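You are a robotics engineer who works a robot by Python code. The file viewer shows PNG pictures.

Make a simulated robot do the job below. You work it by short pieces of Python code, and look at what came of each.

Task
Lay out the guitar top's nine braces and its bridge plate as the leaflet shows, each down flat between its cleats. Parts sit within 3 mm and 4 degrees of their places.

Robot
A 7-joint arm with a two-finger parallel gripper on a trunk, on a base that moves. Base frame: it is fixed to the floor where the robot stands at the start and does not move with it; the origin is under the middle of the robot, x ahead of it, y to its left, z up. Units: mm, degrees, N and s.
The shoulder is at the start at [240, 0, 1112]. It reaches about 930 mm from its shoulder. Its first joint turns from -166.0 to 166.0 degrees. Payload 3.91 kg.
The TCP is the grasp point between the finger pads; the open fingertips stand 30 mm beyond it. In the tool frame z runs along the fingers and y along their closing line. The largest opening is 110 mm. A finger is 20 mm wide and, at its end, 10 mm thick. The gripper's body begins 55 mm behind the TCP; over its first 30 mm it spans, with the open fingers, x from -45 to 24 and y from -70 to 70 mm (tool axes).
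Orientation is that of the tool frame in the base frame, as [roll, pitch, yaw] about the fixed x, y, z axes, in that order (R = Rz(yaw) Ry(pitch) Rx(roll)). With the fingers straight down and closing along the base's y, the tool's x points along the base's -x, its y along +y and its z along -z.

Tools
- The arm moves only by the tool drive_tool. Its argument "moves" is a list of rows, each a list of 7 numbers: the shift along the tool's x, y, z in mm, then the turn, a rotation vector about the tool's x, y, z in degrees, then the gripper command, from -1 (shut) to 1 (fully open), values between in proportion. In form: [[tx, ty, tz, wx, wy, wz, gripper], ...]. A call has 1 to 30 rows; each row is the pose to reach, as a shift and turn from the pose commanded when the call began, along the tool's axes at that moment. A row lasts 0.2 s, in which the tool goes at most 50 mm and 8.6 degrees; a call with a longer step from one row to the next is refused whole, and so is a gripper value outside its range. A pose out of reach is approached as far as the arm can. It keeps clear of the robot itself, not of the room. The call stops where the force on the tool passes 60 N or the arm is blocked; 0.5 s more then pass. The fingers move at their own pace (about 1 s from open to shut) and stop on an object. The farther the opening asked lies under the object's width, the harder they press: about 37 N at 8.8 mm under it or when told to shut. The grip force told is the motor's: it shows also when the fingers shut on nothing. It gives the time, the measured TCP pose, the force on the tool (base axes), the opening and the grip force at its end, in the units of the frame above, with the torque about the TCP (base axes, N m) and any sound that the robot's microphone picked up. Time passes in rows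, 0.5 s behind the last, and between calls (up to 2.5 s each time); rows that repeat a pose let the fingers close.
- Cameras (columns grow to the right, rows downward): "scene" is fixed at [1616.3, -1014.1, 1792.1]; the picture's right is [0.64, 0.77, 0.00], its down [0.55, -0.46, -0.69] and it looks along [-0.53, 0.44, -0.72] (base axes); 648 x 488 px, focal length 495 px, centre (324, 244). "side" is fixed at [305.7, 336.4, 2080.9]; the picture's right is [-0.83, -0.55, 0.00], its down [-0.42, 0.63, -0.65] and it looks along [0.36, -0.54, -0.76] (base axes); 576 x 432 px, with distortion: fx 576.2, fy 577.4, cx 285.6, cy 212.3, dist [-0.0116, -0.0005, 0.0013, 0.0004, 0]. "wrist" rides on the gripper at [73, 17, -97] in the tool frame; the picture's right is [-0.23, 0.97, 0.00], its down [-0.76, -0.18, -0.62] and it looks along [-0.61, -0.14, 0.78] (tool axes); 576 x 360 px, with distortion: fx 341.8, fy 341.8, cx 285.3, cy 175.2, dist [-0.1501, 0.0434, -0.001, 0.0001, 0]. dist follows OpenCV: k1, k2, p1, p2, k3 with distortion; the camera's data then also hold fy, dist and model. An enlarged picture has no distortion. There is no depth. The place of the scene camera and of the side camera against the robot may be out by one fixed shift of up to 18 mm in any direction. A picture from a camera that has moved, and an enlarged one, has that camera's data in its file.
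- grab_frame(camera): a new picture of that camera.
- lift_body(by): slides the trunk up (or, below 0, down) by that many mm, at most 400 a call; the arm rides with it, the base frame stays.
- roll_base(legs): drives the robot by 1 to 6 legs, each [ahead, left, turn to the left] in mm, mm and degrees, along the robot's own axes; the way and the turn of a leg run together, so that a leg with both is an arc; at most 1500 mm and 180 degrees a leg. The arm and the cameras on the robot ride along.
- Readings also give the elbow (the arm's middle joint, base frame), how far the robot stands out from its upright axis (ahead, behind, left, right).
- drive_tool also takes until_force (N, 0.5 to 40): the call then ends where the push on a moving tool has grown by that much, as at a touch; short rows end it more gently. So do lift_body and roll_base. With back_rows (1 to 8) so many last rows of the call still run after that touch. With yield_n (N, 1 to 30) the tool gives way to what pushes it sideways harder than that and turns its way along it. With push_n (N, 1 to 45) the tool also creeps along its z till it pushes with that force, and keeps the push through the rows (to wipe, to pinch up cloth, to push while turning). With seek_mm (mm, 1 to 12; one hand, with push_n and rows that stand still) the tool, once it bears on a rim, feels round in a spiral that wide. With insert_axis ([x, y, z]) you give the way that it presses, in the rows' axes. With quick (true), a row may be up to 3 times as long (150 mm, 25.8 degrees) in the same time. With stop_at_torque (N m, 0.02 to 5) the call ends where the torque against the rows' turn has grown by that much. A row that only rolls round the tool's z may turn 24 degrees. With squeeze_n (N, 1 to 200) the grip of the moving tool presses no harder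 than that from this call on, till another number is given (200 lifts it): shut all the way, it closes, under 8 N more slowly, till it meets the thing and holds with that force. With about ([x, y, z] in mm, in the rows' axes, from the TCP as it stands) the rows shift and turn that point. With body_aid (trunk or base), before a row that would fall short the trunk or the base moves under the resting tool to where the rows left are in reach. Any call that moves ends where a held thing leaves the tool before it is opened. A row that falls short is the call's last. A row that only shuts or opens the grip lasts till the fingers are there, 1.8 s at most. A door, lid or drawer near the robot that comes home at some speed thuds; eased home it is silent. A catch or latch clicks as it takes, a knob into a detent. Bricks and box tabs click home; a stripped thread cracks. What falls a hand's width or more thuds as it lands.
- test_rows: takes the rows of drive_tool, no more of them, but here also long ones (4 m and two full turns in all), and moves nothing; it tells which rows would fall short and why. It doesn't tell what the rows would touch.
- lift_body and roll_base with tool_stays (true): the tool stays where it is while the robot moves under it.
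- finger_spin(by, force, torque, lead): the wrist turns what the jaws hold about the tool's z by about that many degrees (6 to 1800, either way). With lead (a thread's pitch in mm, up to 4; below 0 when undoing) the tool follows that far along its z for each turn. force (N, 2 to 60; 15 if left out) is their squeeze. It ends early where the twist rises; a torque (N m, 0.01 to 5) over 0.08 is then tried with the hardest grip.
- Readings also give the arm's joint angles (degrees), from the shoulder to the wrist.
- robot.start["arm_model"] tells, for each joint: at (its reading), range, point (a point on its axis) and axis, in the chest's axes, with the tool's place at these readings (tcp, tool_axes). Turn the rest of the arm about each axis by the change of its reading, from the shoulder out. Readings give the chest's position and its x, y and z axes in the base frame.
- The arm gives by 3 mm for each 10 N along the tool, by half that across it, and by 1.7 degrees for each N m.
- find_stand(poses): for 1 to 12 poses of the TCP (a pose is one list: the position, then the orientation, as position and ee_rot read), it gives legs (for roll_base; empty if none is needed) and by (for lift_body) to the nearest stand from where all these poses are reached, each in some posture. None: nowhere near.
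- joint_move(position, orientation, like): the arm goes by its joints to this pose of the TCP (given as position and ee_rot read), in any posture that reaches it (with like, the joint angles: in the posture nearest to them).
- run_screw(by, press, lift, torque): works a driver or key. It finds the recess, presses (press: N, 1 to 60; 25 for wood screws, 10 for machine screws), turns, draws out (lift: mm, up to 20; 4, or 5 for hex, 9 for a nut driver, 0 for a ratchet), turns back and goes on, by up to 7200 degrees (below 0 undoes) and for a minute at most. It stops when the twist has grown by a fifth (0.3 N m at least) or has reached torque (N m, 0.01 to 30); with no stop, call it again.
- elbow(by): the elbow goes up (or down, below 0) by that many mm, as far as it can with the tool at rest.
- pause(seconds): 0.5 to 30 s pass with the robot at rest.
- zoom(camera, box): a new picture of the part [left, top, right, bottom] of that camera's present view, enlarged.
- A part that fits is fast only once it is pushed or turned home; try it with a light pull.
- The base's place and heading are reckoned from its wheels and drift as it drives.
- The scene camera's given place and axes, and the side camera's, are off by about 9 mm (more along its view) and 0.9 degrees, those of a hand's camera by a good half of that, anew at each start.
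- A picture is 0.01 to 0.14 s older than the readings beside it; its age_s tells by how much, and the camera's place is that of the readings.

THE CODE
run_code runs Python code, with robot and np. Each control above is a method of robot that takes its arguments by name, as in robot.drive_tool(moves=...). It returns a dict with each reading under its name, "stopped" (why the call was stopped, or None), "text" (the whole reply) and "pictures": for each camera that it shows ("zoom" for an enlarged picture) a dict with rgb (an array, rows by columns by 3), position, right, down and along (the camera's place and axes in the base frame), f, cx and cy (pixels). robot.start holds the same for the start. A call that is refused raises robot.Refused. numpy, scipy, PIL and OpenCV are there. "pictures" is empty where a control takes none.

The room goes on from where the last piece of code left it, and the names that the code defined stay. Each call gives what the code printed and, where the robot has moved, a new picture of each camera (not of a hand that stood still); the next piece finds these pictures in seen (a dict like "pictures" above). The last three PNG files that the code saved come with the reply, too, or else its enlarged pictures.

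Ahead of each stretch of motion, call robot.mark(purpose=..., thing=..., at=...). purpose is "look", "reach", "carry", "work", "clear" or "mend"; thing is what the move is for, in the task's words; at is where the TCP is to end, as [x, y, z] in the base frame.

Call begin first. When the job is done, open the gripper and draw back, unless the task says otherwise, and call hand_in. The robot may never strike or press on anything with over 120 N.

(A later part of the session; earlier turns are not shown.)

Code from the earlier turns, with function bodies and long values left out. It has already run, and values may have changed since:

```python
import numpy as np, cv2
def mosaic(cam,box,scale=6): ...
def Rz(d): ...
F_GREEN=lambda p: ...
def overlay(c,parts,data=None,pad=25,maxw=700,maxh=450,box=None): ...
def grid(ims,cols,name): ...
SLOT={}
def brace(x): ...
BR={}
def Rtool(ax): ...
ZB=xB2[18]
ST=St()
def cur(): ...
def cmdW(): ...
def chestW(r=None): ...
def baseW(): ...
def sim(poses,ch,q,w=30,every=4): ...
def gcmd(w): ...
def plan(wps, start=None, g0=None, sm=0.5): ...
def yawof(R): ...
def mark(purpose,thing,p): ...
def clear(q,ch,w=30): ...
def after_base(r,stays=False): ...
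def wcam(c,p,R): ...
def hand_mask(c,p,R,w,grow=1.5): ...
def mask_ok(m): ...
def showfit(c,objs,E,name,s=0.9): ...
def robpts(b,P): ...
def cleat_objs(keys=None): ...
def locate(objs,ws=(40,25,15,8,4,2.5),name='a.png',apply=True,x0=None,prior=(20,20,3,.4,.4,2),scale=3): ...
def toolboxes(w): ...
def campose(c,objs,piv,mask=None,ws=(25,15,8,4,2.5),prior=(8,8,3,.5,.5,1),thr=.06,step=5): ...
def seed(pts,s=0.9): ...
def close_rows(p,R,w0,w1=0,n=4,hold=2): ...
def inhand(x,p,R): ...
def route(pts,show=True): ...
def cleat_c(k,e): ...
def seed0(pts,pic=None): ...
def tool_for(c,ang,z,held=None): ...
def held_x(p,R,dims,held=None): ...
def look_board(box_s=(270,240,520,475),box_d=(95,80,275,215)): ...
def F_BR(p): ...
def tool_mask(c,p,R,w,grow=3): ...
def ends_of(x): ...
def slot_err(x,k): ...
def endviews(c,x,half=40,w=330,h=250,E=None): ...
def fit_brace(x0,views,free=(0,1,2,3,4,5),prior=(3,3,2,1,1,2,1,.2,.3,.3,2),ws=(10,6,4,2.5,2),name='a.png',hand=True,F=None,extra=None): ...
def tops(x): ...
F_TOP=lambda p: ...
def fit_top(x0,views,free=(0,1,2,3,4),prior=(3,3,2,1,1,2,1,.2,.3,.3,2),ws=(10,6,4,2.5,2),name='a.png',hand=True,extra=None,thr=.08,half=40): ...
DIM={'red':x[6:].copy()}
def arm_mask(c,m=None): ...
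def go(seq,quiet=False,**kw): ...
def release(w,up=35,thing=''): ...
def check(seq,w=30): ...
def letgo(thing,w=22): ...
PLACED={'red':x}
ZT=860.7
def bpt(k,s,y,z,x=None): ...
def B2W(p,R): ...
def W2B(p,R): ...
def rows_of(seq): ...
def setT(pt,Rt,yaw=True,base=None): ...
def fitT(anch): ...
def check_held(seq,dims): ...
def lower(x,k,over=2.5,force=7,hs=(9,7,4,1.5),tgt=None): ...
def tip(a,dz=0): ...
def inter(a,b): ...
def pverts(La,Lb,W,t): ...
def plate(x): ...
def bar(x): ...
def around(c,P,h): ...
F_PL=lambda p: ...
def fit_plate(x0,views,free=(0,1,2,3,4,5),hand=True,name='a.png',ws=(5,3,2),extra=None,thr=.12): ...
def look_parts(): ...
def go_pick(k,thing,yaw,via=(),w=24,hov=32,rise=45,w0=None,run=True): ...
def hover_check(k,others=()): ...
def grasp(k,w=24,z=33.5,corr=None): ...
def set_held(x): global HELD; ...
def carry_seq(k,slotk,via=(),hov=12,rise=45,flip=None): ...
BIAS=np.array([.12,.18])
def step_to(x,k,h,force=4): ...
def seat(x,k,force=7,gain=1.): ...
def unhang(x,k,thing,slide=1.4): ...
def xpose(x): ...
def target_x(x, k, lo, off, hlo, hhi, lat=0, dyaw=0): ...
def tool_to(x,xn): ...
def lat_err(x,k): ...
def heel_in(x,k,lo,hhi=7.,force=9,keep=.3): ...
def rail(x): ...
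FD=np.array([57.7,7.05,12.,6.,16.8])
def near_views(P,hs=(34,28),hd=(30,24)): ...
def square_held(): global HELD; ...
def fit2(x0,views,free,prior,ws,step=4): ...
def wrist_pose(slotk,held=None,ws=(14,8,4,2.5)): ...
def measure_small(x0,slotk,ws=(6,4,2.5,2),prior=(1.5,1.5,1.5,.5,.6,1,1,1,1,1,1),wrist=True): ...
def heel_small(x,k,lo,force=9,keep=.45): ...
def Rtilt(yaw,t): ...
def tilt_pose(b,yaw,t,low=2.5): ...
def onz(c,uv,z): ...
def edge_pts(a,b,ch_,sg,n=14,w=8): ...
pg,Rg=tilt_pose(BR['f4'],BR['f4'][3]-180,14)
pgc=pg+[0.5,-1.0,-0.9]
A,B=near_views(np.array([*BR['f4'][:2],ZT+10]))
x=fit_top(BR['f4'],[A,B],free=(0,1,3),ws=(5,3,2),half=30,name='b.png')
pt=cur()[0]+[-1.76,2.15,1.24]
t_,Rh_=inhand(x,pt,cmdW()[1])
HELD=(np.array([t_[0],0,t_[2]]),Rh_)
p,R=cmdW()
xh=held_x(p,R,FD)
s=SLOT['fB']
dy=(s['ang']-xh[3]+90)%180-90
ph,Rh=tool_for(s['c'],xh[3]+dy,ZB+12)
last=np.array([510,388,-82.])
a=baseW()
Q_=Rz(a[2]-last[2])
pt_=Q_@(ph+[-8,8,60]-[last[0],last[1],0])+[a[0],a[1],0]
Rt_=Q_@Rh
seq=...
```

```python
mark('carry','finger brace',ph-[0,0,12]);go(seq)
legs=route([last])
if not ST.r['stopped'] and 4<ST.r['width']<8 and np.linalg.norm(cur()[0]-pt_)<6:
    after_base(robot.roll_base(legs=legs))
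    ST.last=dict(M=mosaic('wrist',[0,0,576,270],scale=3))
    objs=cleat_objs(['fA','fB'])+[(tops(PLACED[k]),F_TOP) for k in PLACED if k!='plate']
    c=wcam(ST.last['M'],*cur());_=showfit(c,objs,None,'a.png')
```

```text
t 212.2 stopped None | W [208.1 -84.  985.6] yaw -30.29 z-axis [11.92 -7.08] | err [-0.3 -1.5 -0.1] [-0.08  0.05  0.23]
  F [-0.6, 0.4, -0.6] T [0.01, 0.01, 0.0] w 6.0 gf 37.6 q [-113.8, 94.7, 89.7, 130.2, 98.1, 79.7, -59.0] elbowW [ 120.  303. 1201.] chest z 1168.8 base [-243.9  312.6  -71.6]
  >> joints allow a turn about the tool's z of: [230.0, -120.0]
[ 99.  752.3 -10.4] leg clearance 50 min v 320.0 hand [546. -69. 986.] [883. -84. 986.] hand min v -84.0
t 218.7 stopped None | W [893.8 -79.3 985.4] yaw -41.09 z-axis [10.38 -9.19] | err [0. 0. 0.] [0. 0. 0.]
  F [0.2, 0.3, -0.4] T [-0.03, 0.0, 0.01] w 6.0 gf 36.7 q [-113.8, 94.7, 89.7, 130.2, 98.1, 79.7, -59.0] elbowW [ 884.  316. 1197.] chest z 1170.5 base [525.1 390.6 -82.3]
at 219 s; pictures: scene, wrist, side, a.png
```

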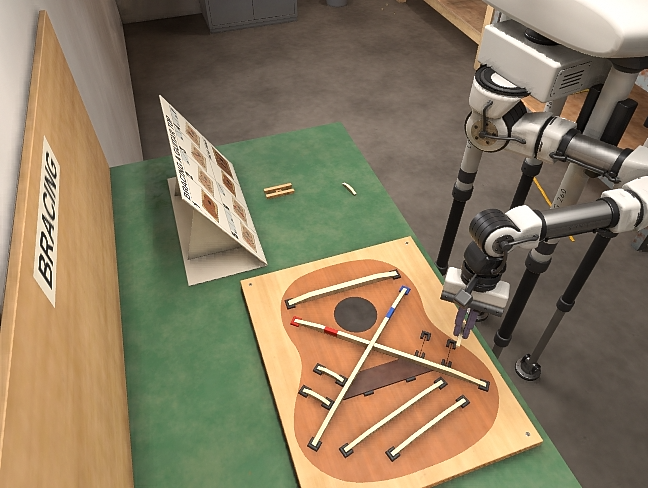

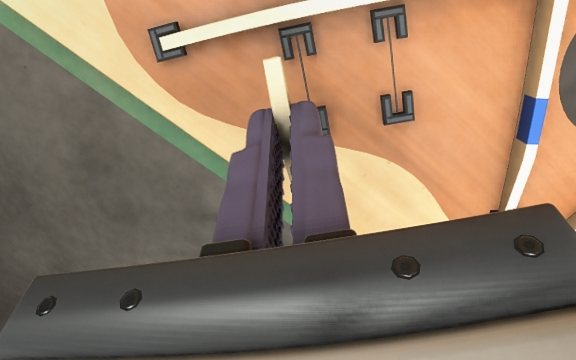

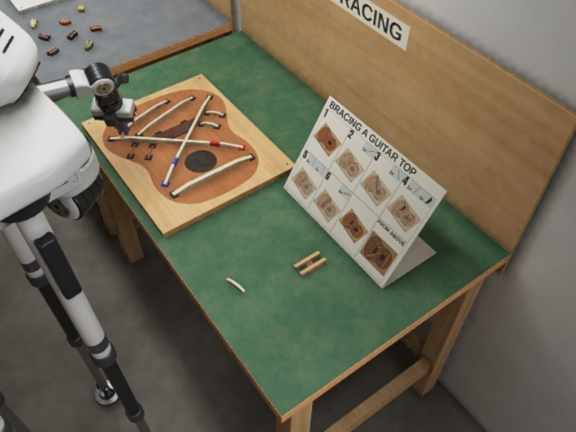

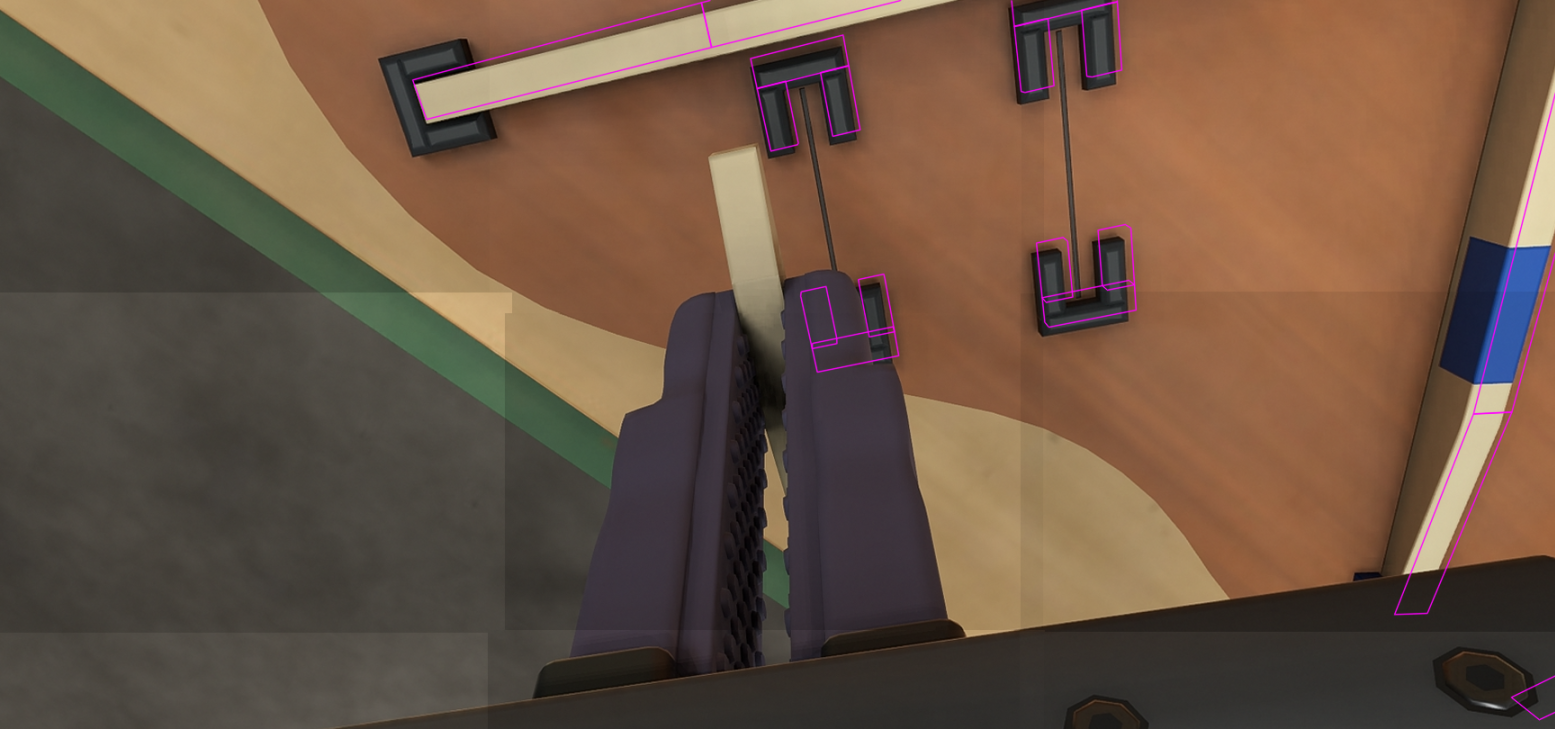

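```python
cc=locate(objs,ws=(22,14,8,4,2.5),prior=(8,8,3,.4,.4,1.5))
print(cur()[0],baseW())
xh=held_x(*cmdW(),FD);A,B=near_views(xh[:3]+[0,0,8])
p,R=ST.last['p'],ST.last['R'];xh=held_x(p,R,FD)
views=[(cc,brace,F_TOP,mask_ok(hand_mask(cc,p,R,ST.r['width'],grow=1.2)),.15,2.5,.4)]+[(c_,tops,F_TOP,mask_ok(arm_mask(c_,tool_mask(c_,p,R,ST.r['width'],grow=1))),.08,1,1.) for c_ in(A,B)]
x,data,sd=fit2(xh,views,[0,1,2,3,4],(1.5,1.5,1.5,.5,.6,1,1,1,1,1,1),(6,4,2.5,2));print(xh[:5].round(2),x[:5].round(2),[len(d[1]) for d in data],sd.round(2))
grid([overlay(d[0],brace(x),d[2],maxw=500,maxh=500,pad=40) for d in data],3,'b.png')
```

```text
seen-read: dp [-0.08 -2.25  1.46] dr [ 0.1  -0.34  0.66] n 915 med 0.23
[893.718171   -81.54283726 985.4       ] [519.61909877 384.10805945 -81.63088509]
[899.31 -86.16 954.05 139.54   0.19] [899.97 -85.19 951.97 139.64  -0.19] [58, 35, 12] [0.06 0.06 0.08 0.17 0.15]
at 219 s; pictures: a.png, b.png
```

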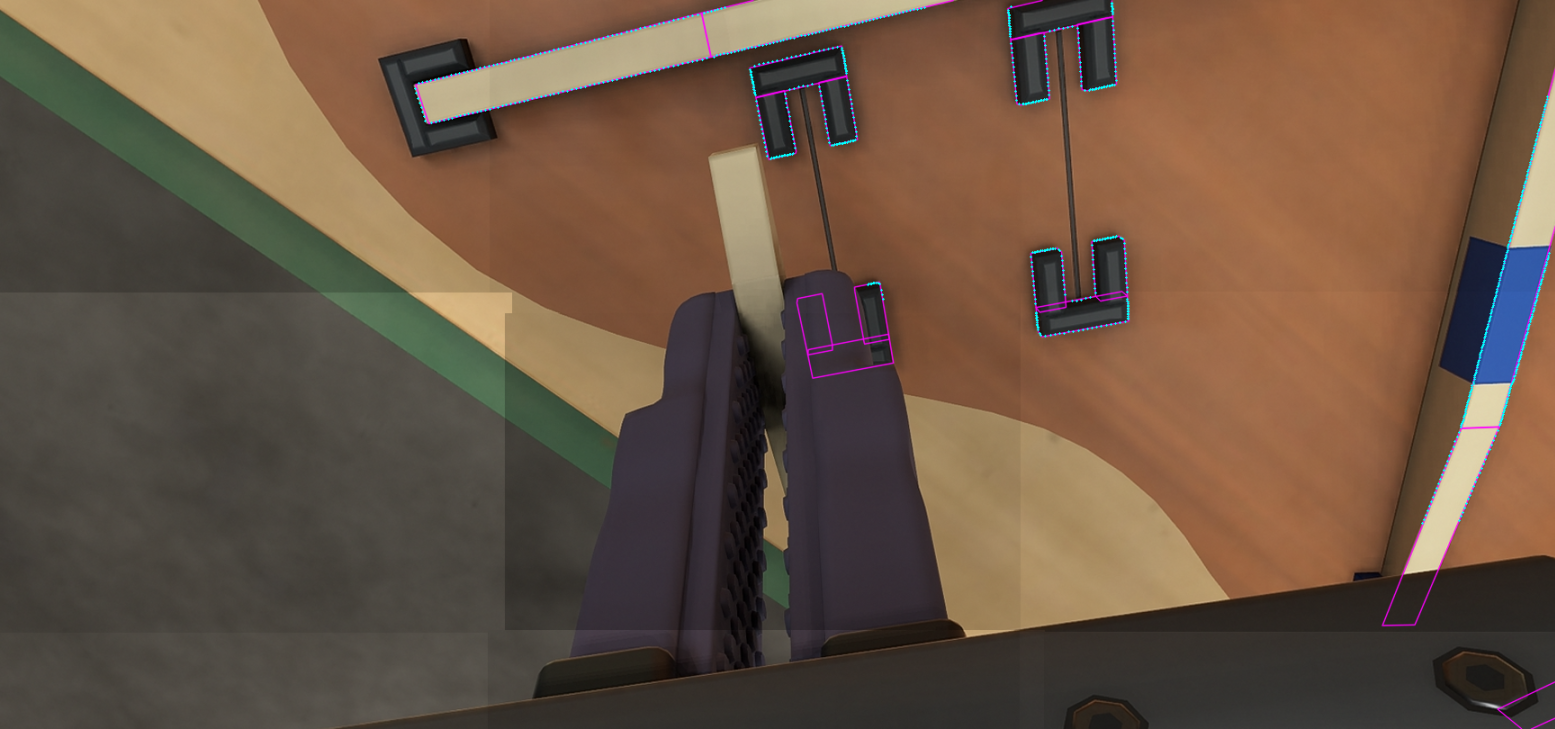

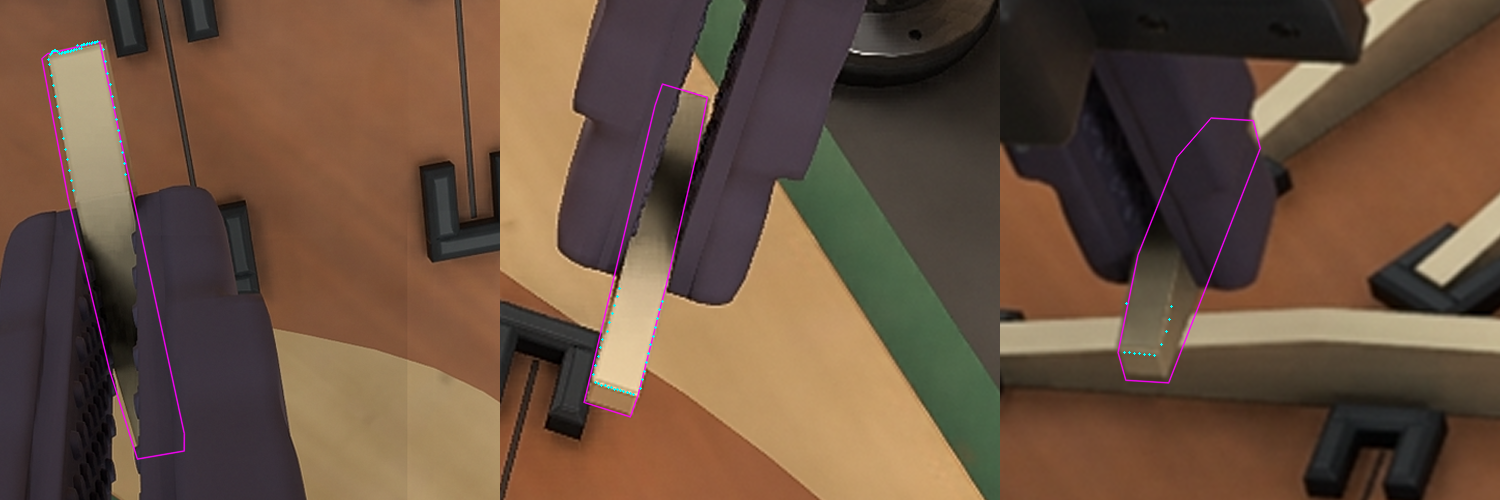

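```python
xm=x.copy();xm[4]=0;xm[5]=0
t_,Rh_=inhand(xm,*cmdW());print(t_,HELD[0]);HELD=(t_,Rh_)
ph,Rh=tool_for(SLOT['fB']['c']+BIAS,SLOT['fB']['ang']+180,ZB+12)
seq=plan([(ph+[0,0,22],Rh,None,110),(ph,Rh,None,80)]);check(seq,8);go(seq)
x=measure_small(held_x(*cmdW(),FD),'fB')
```

```text
[-1.17480519 -1.34089979 34.15402365] [-1.02020761  0.         33.59098526]
rows 6 clear {'upper': [555, 824], 'fore': [479, 627], 'hand': [419, 558]} ik err 0.1 q end [-112.   91.   98.  130.  107.   76.  -61.] q range [-114.   91.   90.  130.   99.   76.  -61.] [-112.   94.   98.  131.  107.   79.  -59.] | every row is in reach
t 220.8 stopped None | W [891.5 -90.5 927.6] yaw -40.93 z-axis [10.33 -9.09] | err [0.6 0.6 1.4] [0.07 0.08 0.09]
  F [0.9, 0.8, -1.4] T [0.0, -0.02, 0.01] w 6.0 gf 37.2 q [-111.5, 90.8, 97.9, 129.3, 106.5, 76.3, -60.9] elbowW [ 888.  301. 1169.] chest z 1170.5 base [519.8 384.1 -81.6]
  >> joints allow a turn about the tool's z of: [230.0, -130.0]
wrist pose [ 0.62  0.44  2.17 -0.06  0.04  0.08] 761 0.24
fit [897.5  -94.8  894.66 138.73   0.58] [59, 34, 15] [0.04 0.04 0.08 0.13 0.15]
  fB: along 0.29  across ends 0.64 0.32  height ends 13.54 14.13  roll 0.0  L 57.70 of 58.42
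at 221 s; pictures: scene, wrist, side, a.png, b.png
```

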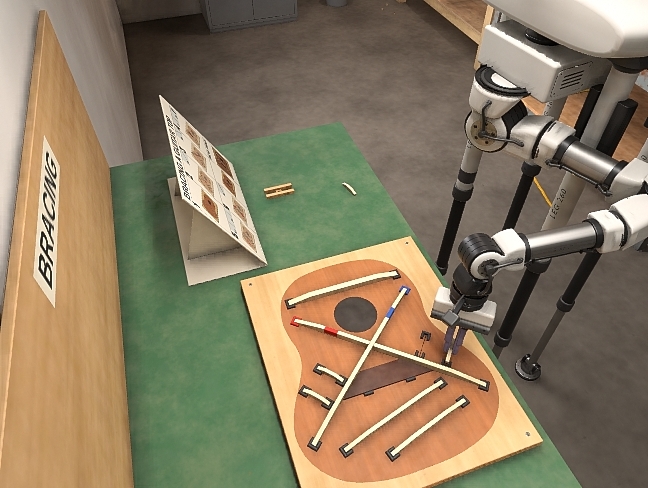

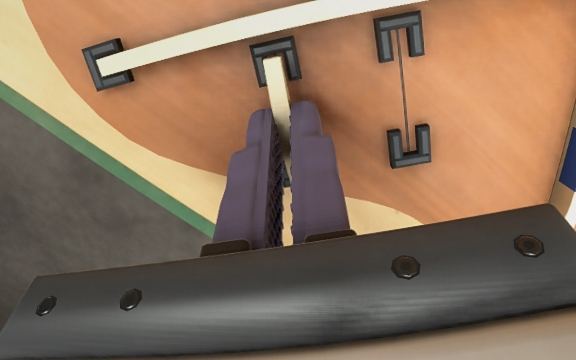

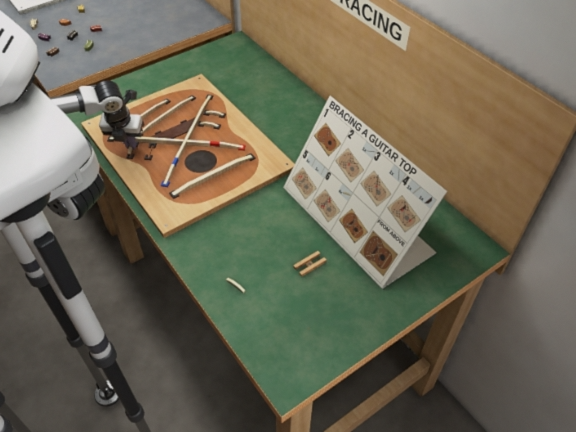

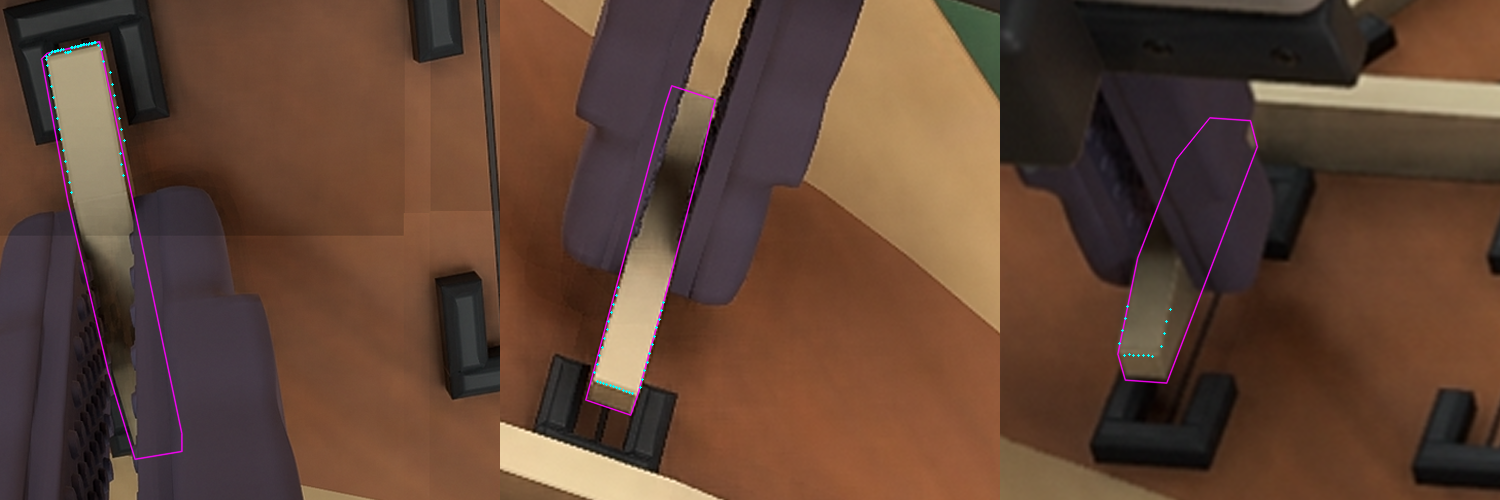

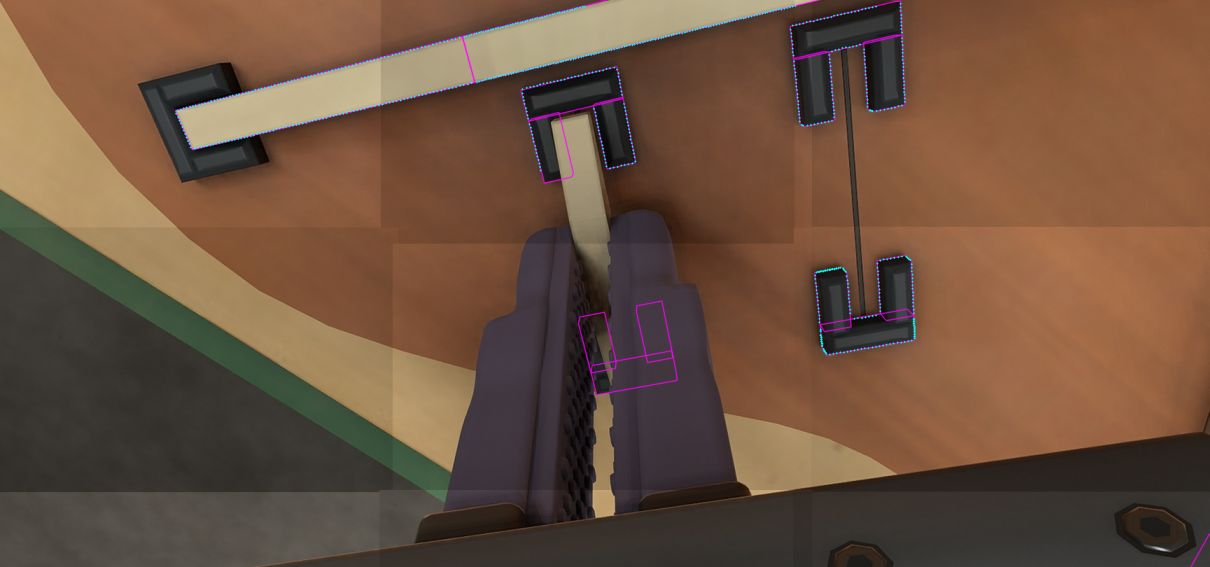

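```python
xn=heel_small(x,'fB',-1,keep=.55)
x=measure_small(xn,'fB',ws=(8,5,3,2),wrist=True)
```

```text
t 222.7 stopped None | W [891.  -91.5 912.4] yaw -41.03 z-axis [10.24 -8.91] | err [ 0.5 -0.5  2.3] [-0.11 -0.28 -0.13]
  F [0.8, 0.3, 4.4] T [-0.11, -0.08, 0.03] w 6.0 gf 36.8 q [-111.0, 89.9, 99.8, 128.7, 108.2, 75.6, -61.3] elbowW [ 888.  301. 1163.] chest z 1170.6 base [519.8 384.1 -81.6]
  >> joints allow a turn about the tool's z of: [230.0, -130.0]
wrist pose [ 0.58  0.27  4.11 -0.14 -0.21  0.  ] 772 0.26
fit [896.54 -94.43 880.49 139.14  -1.2 ] [59, 34, 15] [0.04 0.04 0.08 0.13 0.14]
  fB: along -0.68  across ends 0.08 0.17  height ends 0.28 -0.93  roll 0.0  L 57.70 of 58.42
at 223 s; pictures: scene, wrist, side, a.png, b.png
```

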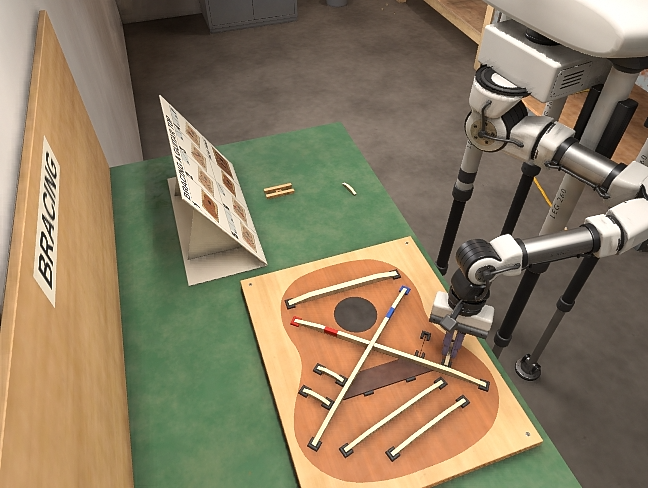

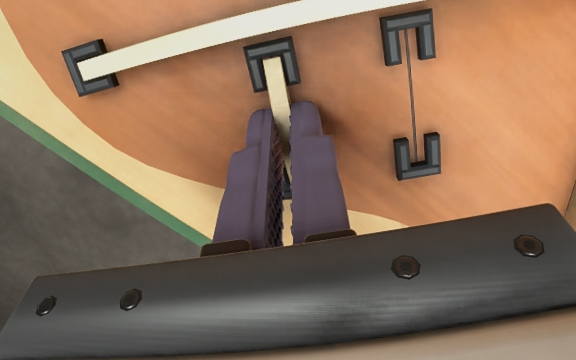

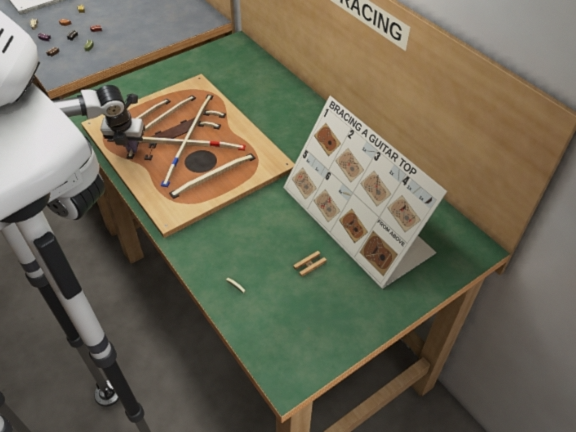

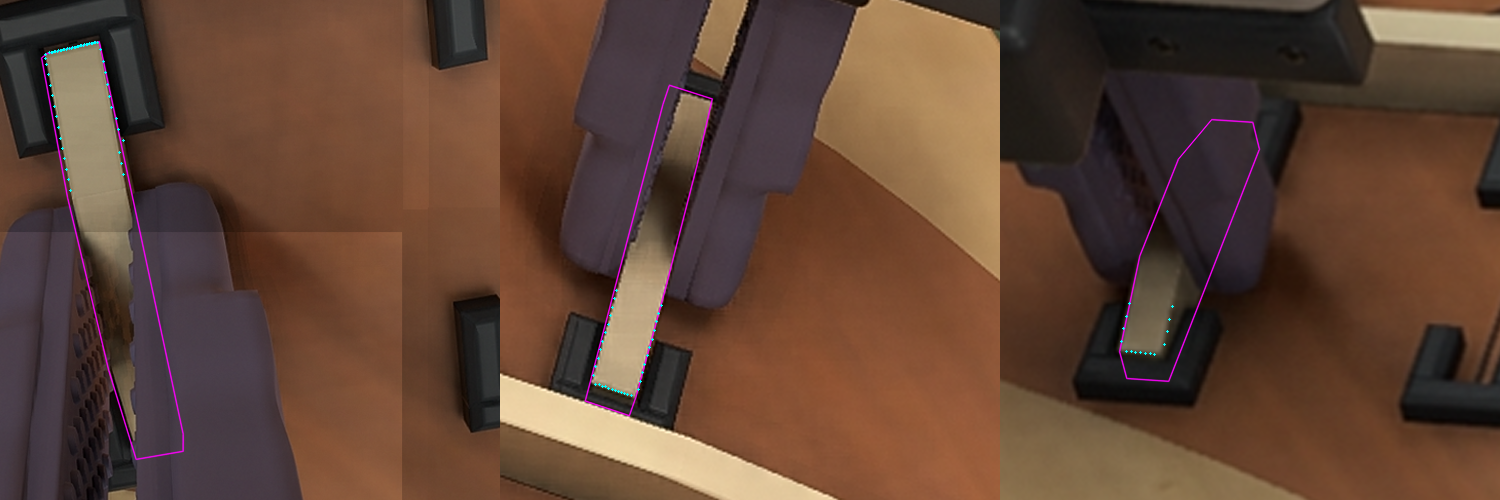

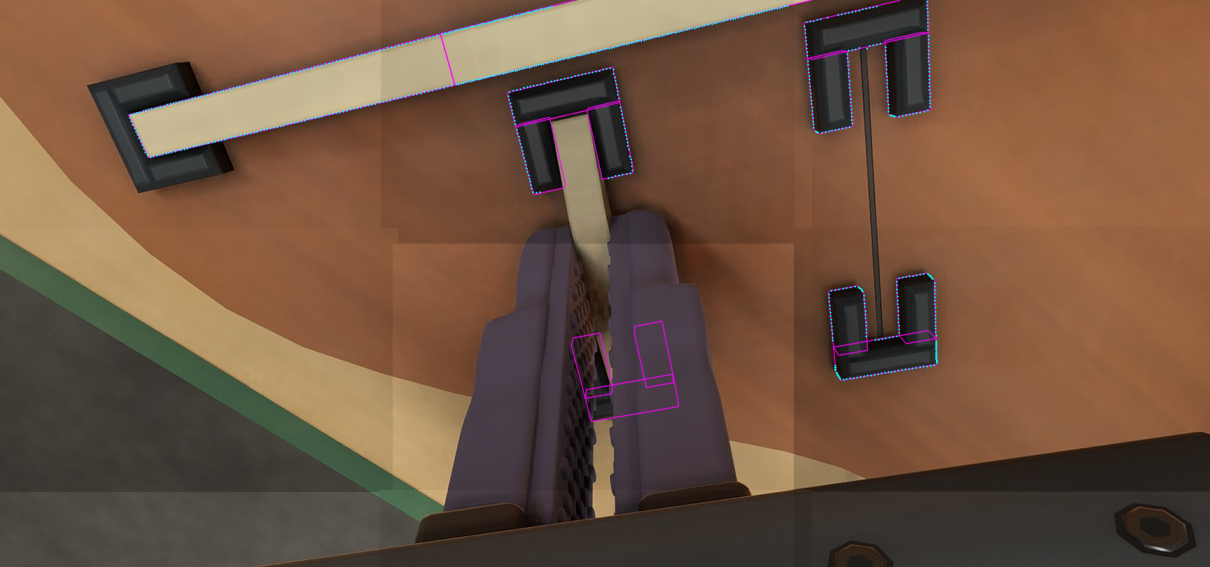

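```python
x[4]=0;PLACED['fB']=x
A,B=near_views(np.array([*BR['f2'][:2],ZT+10]));BR['f2']=fit_top(BR['f2'],[A,B],free=(0,1,3),ws=(6,4,2.5,2),name='a.png')
p,R=cmdW();b=BR['f2'];pg=np.array([b[0],b[1],ZT+33.5]);Rg=Rtool(b[3]-180)
seq=plan([(p+[-3,3,38],R,None,130),([760,-165,972],Rtilt(-68,9),None,235),([600,-195,972],Rtilt(-102,4),None,235),([440,-165,965],Rtool(-138),None,235),(pg+[16,-9,52],Rg,None,235),(pg+[0,0,26],Rg,None,110)],g0=gcmd(18))
check(seq,18)
for s_ in seq: print(s_[0].round(0),round(yawof(s_[1])),end='; ')
```

```text
fit [326.1  -92.22 860.7   14.71   0.     0.    57.7    7.05  12.     6.    16.8 ] 0.1 [70, 96] [0.05 0.03 0.08]
rows 22 clear {'upper': [292, 482], 'fore': [268, 489], 'hand': [184, 444]} ik err 0.0 q end [-17.  91.  99. 136.  96.  83. -36.] q range [-112.   90.   91.  129.   89.   76.  -61.] [-17.  95. 100. 138. 108.  85. -35.] | every row is in reach
[890. -91. 915.] -41; [887. -91. 929.] -41; [872. -98. 946.] -44; [ 844. -114.  956.] -50; [ 809. -136.  963.] -58; [ 773. -155.  968.] -65; [ 738. -168.  971.] -73; [ 703. -176.  972.] -80; [ 667. -182.  972.] -88; [ 632. -189.  972.] -95; [ 597. -191.  971.] -103; [ 563. -188.  970.] -110; [ 530. -182.  969.] -118; [ 496. -176.  967.] -125; [ 463. -168.  966.] -133; [ 432. -157.  963.] -141; [ 404. -141.  958.] -148; [ 377. -124.  953.] -156; [ 353. -108.  945.] -162; [336. -98. 934.] -165; [328. -94. 924.] -165; [326. -92. 920.] -165;
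at 223 s; pictures: scene, wrist, side, a.png
```

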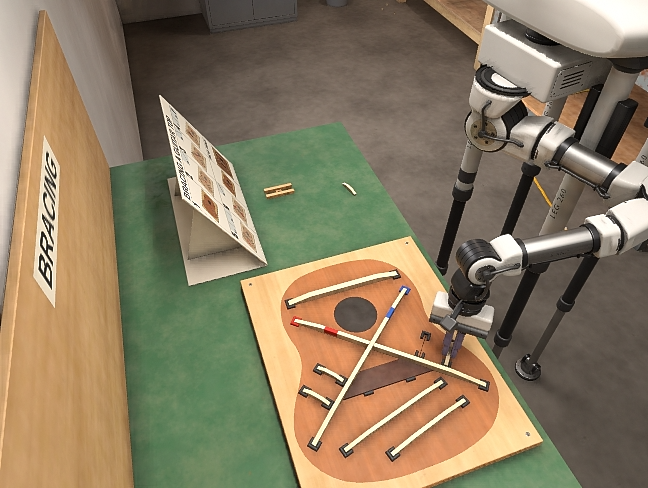

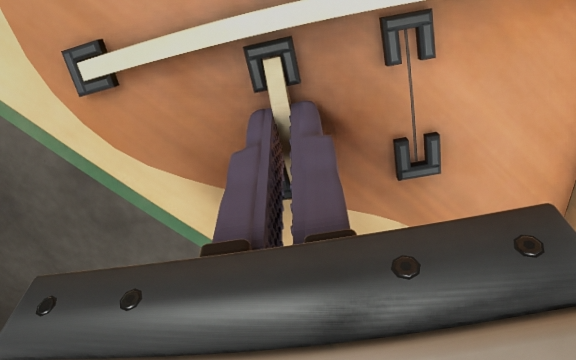

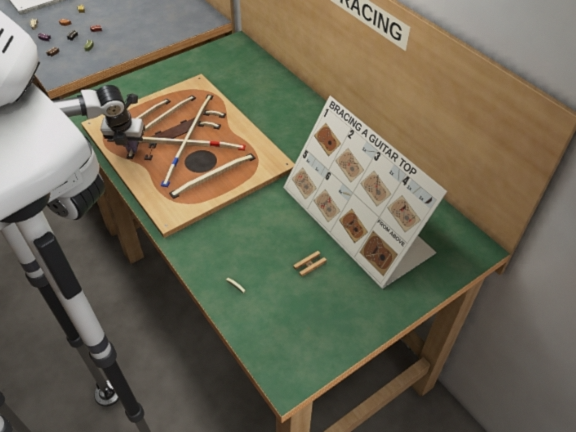

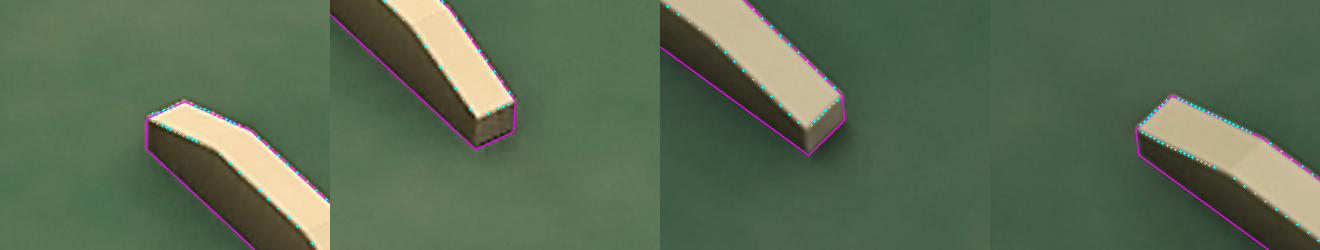

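```python
letgo('finger brace',18)
seq=plan([(p+[-2,2,46],R,None,130),([760,-165,972],Rtilt(-68,9),None,235),([600,-195,972],Rtilt(-102,4),None,235),([440,-165,965],Rtool(-138),None,235),(pg+[16,-9,52],Rg,None,235),(pg+[0,0,26],Rg,None,110)])
mark('reach','finger brace',pg);go(seq)
hover_check('f2')
A,B=near_views(np.array([*SLOT['fB']['c'],ZB+12]));xx=fit_top(PLACED['fB'],[A,B],name='b.png');slot_err(xx,'fB')
```

```text
t 230.1 stopped None | W [326.  -92.6 922.9] yaw -165.33 z-axis [ 0.17 -0.26] | err [-0.1 -0.3  2.7] [-0.26 -0.17 -0.04]
  F [0.4, -0.2, -0.1] T [0.01, 0.02, -0.03] w 17.8 gf 0.0 q [-16.1, 91.4, 98.6, 135.8, 95.3, 83.2, -36.3] elbowW [ 670. -192. 1175.] chest z 1170.5 base [519.8 384.1 -81.6]
  >> joints allow a turn about the tool's z of: [200.0, -140.0]
seen-read: dp [0.9  3.04 0.06] dr [0.29 0.17 0.22] n 177 med 0.28
tool seen [326.91 -89.52 922.96] -165.12 cmd [326.1  -92.22 920.2 ] -165.29
fit [896.67 -94.4  880.04 138.94  -0.06   0.    57.7    7.05  12.     6.    16.8 ] 0.07 [110, 0] [0.85 0.83 1.77 0.06 0.21]
  fB: along -0.60  across ends 0.28 0.18  height ends -0.75 -0.81  roll 0.0  L 57.70 of 58.42
at 230 s; pictures: scene, wrist, side, a.png, b.png
```

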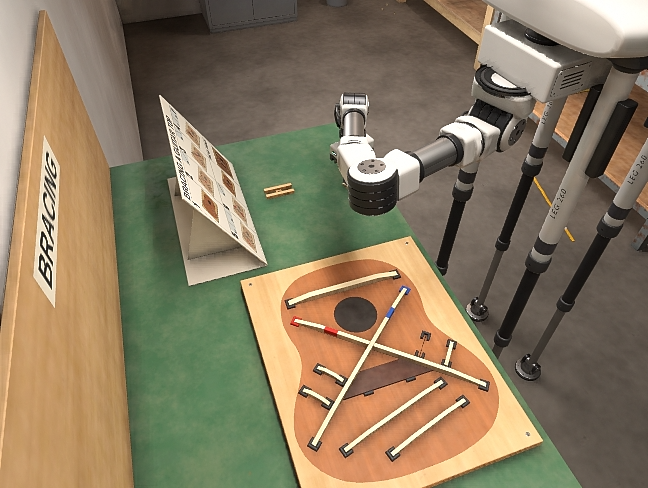

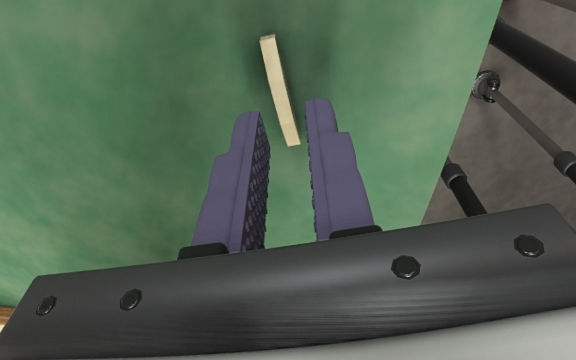

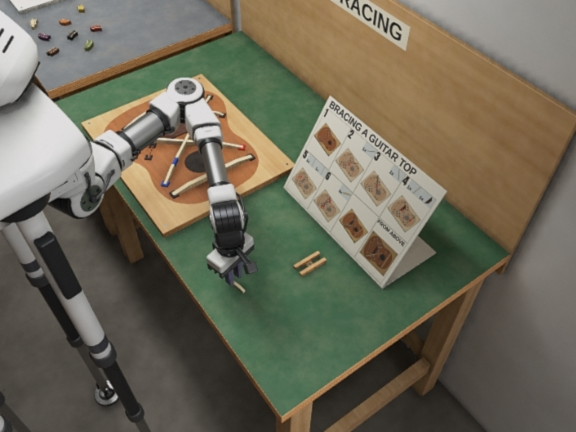

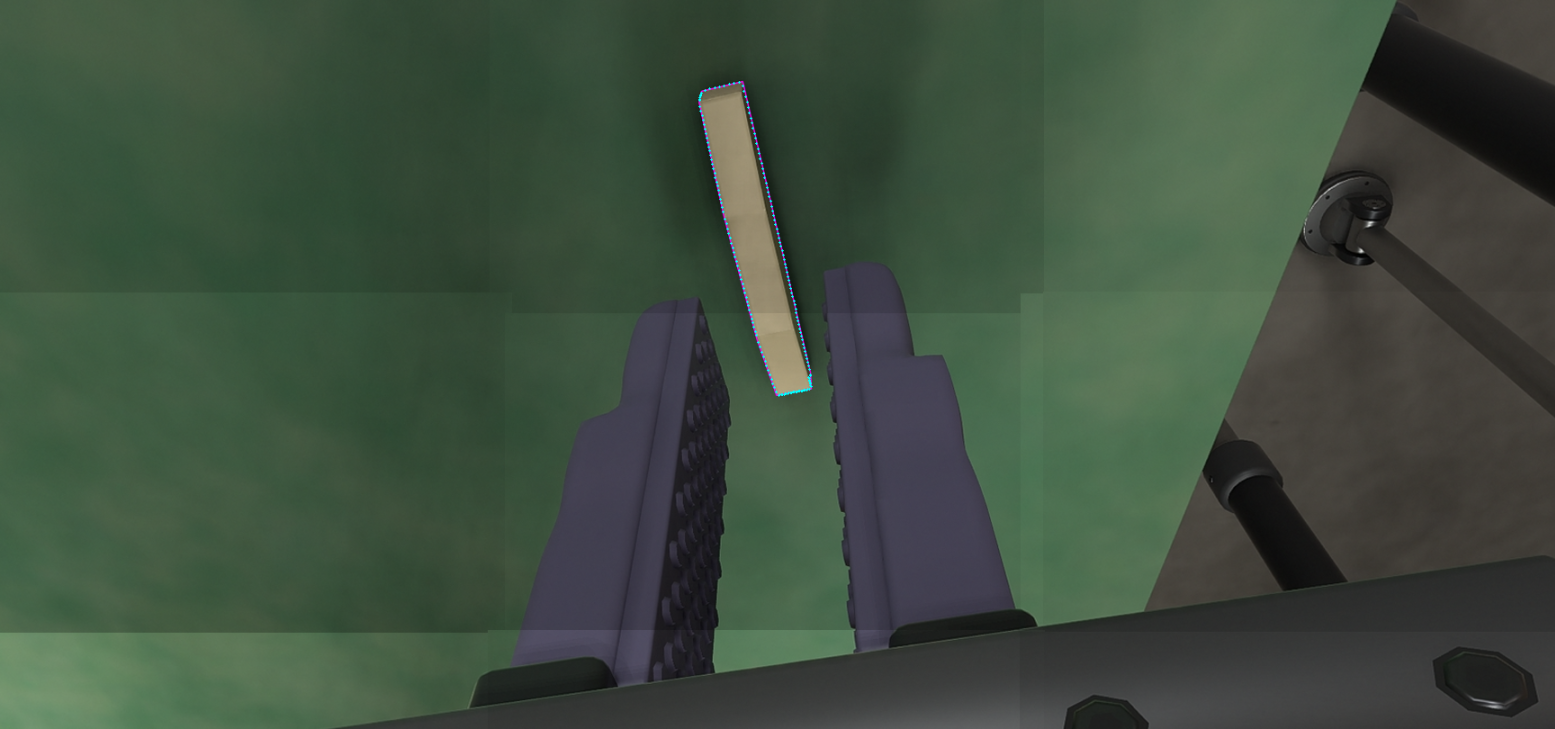

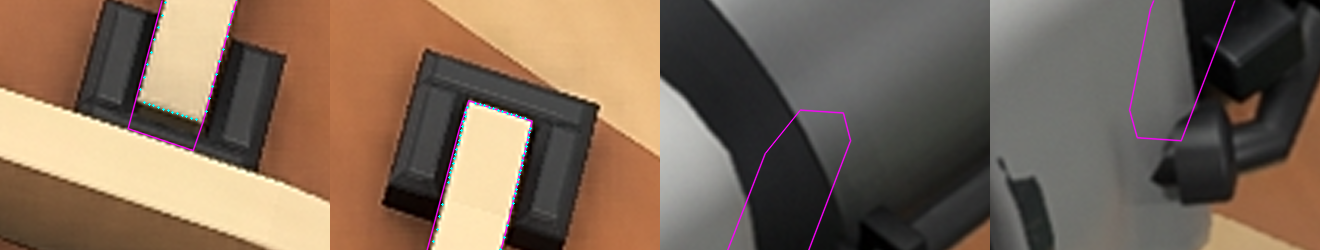

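```python
r=grasp('f2',w=18,z=32.0,corr=(0.7,2.3))
A,B=near_views(np.array([*BR['f2'][:2],ZT+10]));x=fit_top(BR['f2'],[B],free=(0,1,3),ws=(5,3,2),half=30,name='b.png')
print(cur()[0]+[.9,3.0,0])
```

```text
t 232.4 stopped None | W [325.2 -94.3 895. ] yaw -165.33 z-axis [ 0.2  -0.36] | err [-0.2  0.2  2.3] [-0.36 -0.2  -0.04]
  F [1.1, -0.2, 0.7] T [-0.04, 0.0, 0.02] w 5.8 gf 36.4 q [-15.8, 89.7, 102.7, 134.7, 99.4, 81.4, -36.1] elbowW [ 677. -193. 1161.] chest z 1170.5 base [519.8 384.1 -81.6]
  >> mean force: [0.08, -0.16, 0.31]
  >> joints allow a turn about the tool's z of: [210.0, -140.0]
fit [323.45 -92.13 860.7   14.71   0.     0.    57.7    7.05  12.     6.    16.8 ] 0.09 [24] [0.11 0.27 0.73]
[326.07977783 -91.2829328  895.        ]
at 232 s; pictures: scene, wrist, side, b.png
```

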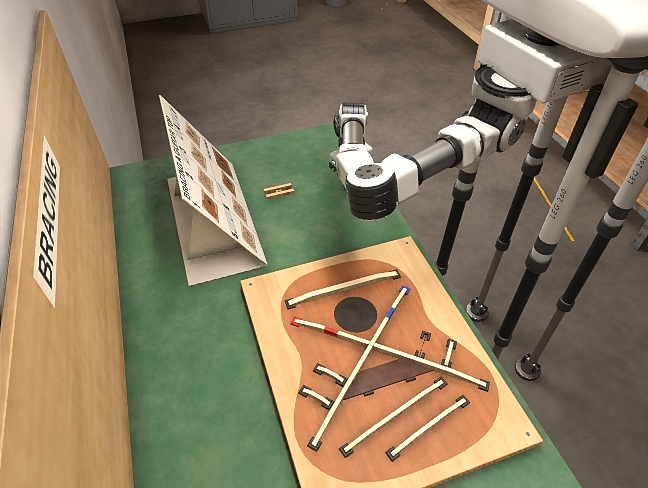

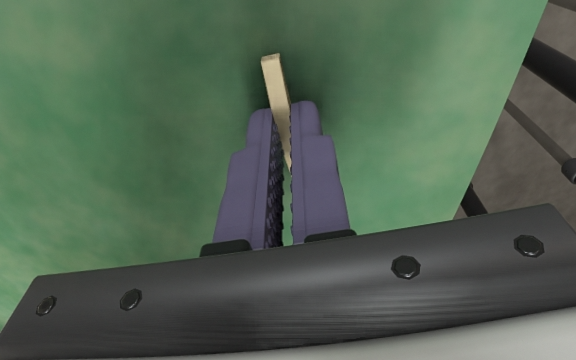

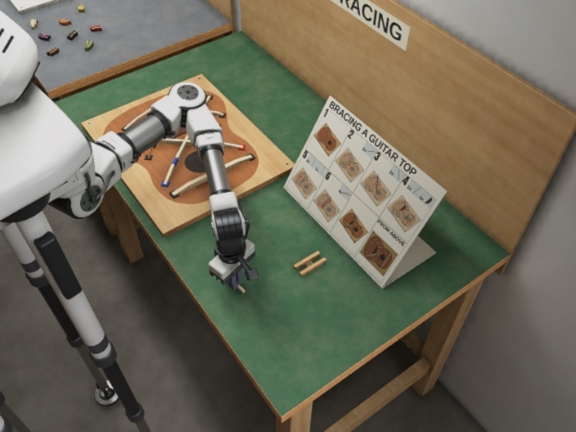

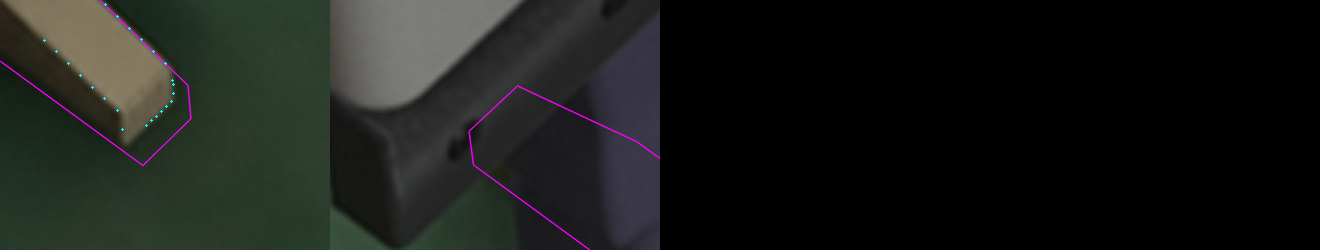

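```python
DIM['f2']=FD;p,R=cmdW();HELD=(np.array([0.3,0,34.3]),R.T@Rz(BR['f2'][3]));square_held()
seq,ph=carry_seq('f2','fA',via=[(440,-165,965),(600,-195,970),(745,-180,970)],flip=1,hov=11)
print(yawof(seq[-1][1]));assert abs(yawof(seq[-1][1])+41)<1
mark('carry','finger brace',ph-[0,0,11]);go(seq)
x=measure_small(held_x(*cmdW(),FD)+np.r_[0,0,1.5,np.zeros(8)],'fA')
```

```text
rows 23 clear {'upper': [286, 481], 'fore': [259, 488], 'hand': [175, 435]} ik err 0.0 q end [-98.  93.  98. 120.  91.  81. -62.] q range [-98.  90.  92. 120.  86.  81. -63.] [-16.  96. 102. 138.  99.  85. -36.] | every row is in reach
held part: leaflet 174 back board 501
turn 124.3
-41.0065372163463
t 237.4 stopped None | W [ 862.5 -135.8  928.4] yaw -40.93 z-axis [ 0.08 -0.07] | err [1.6 0.2 2.3] [-0.07 -0.08  0.08]
  F [-0.3, -0.7, 0.0] T [-0.02, -0.03, 0.03] w 5.8 gf 36.7 q [-98.0, 93.8, 97.7, 119.2, 90.5, 81.3, -61.6] elbowW [ 915.  221. 1186.] chest z 1167.2 base [519.8 384.1 -81.6]
  >> joints allow a turn about the tool's z of: [230.0, -110.0]
wrist pose [ 1.11  0.31  3.42 -0.31 -0.27 -0.01] 728 0.25
fit [ 863.06 -135.73  892.8   138.09    0.08] [67, 23, 17] [0.05 0.06 0.09 0.12 0.2 ]
  fA: along 1.14  across ends 2.13 1.22  height ends 11.94 12.02  roll 0.0  L 57.70 of 58.43
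at 237 s; pictures: scene, wrist, side, a.png, b.png
```

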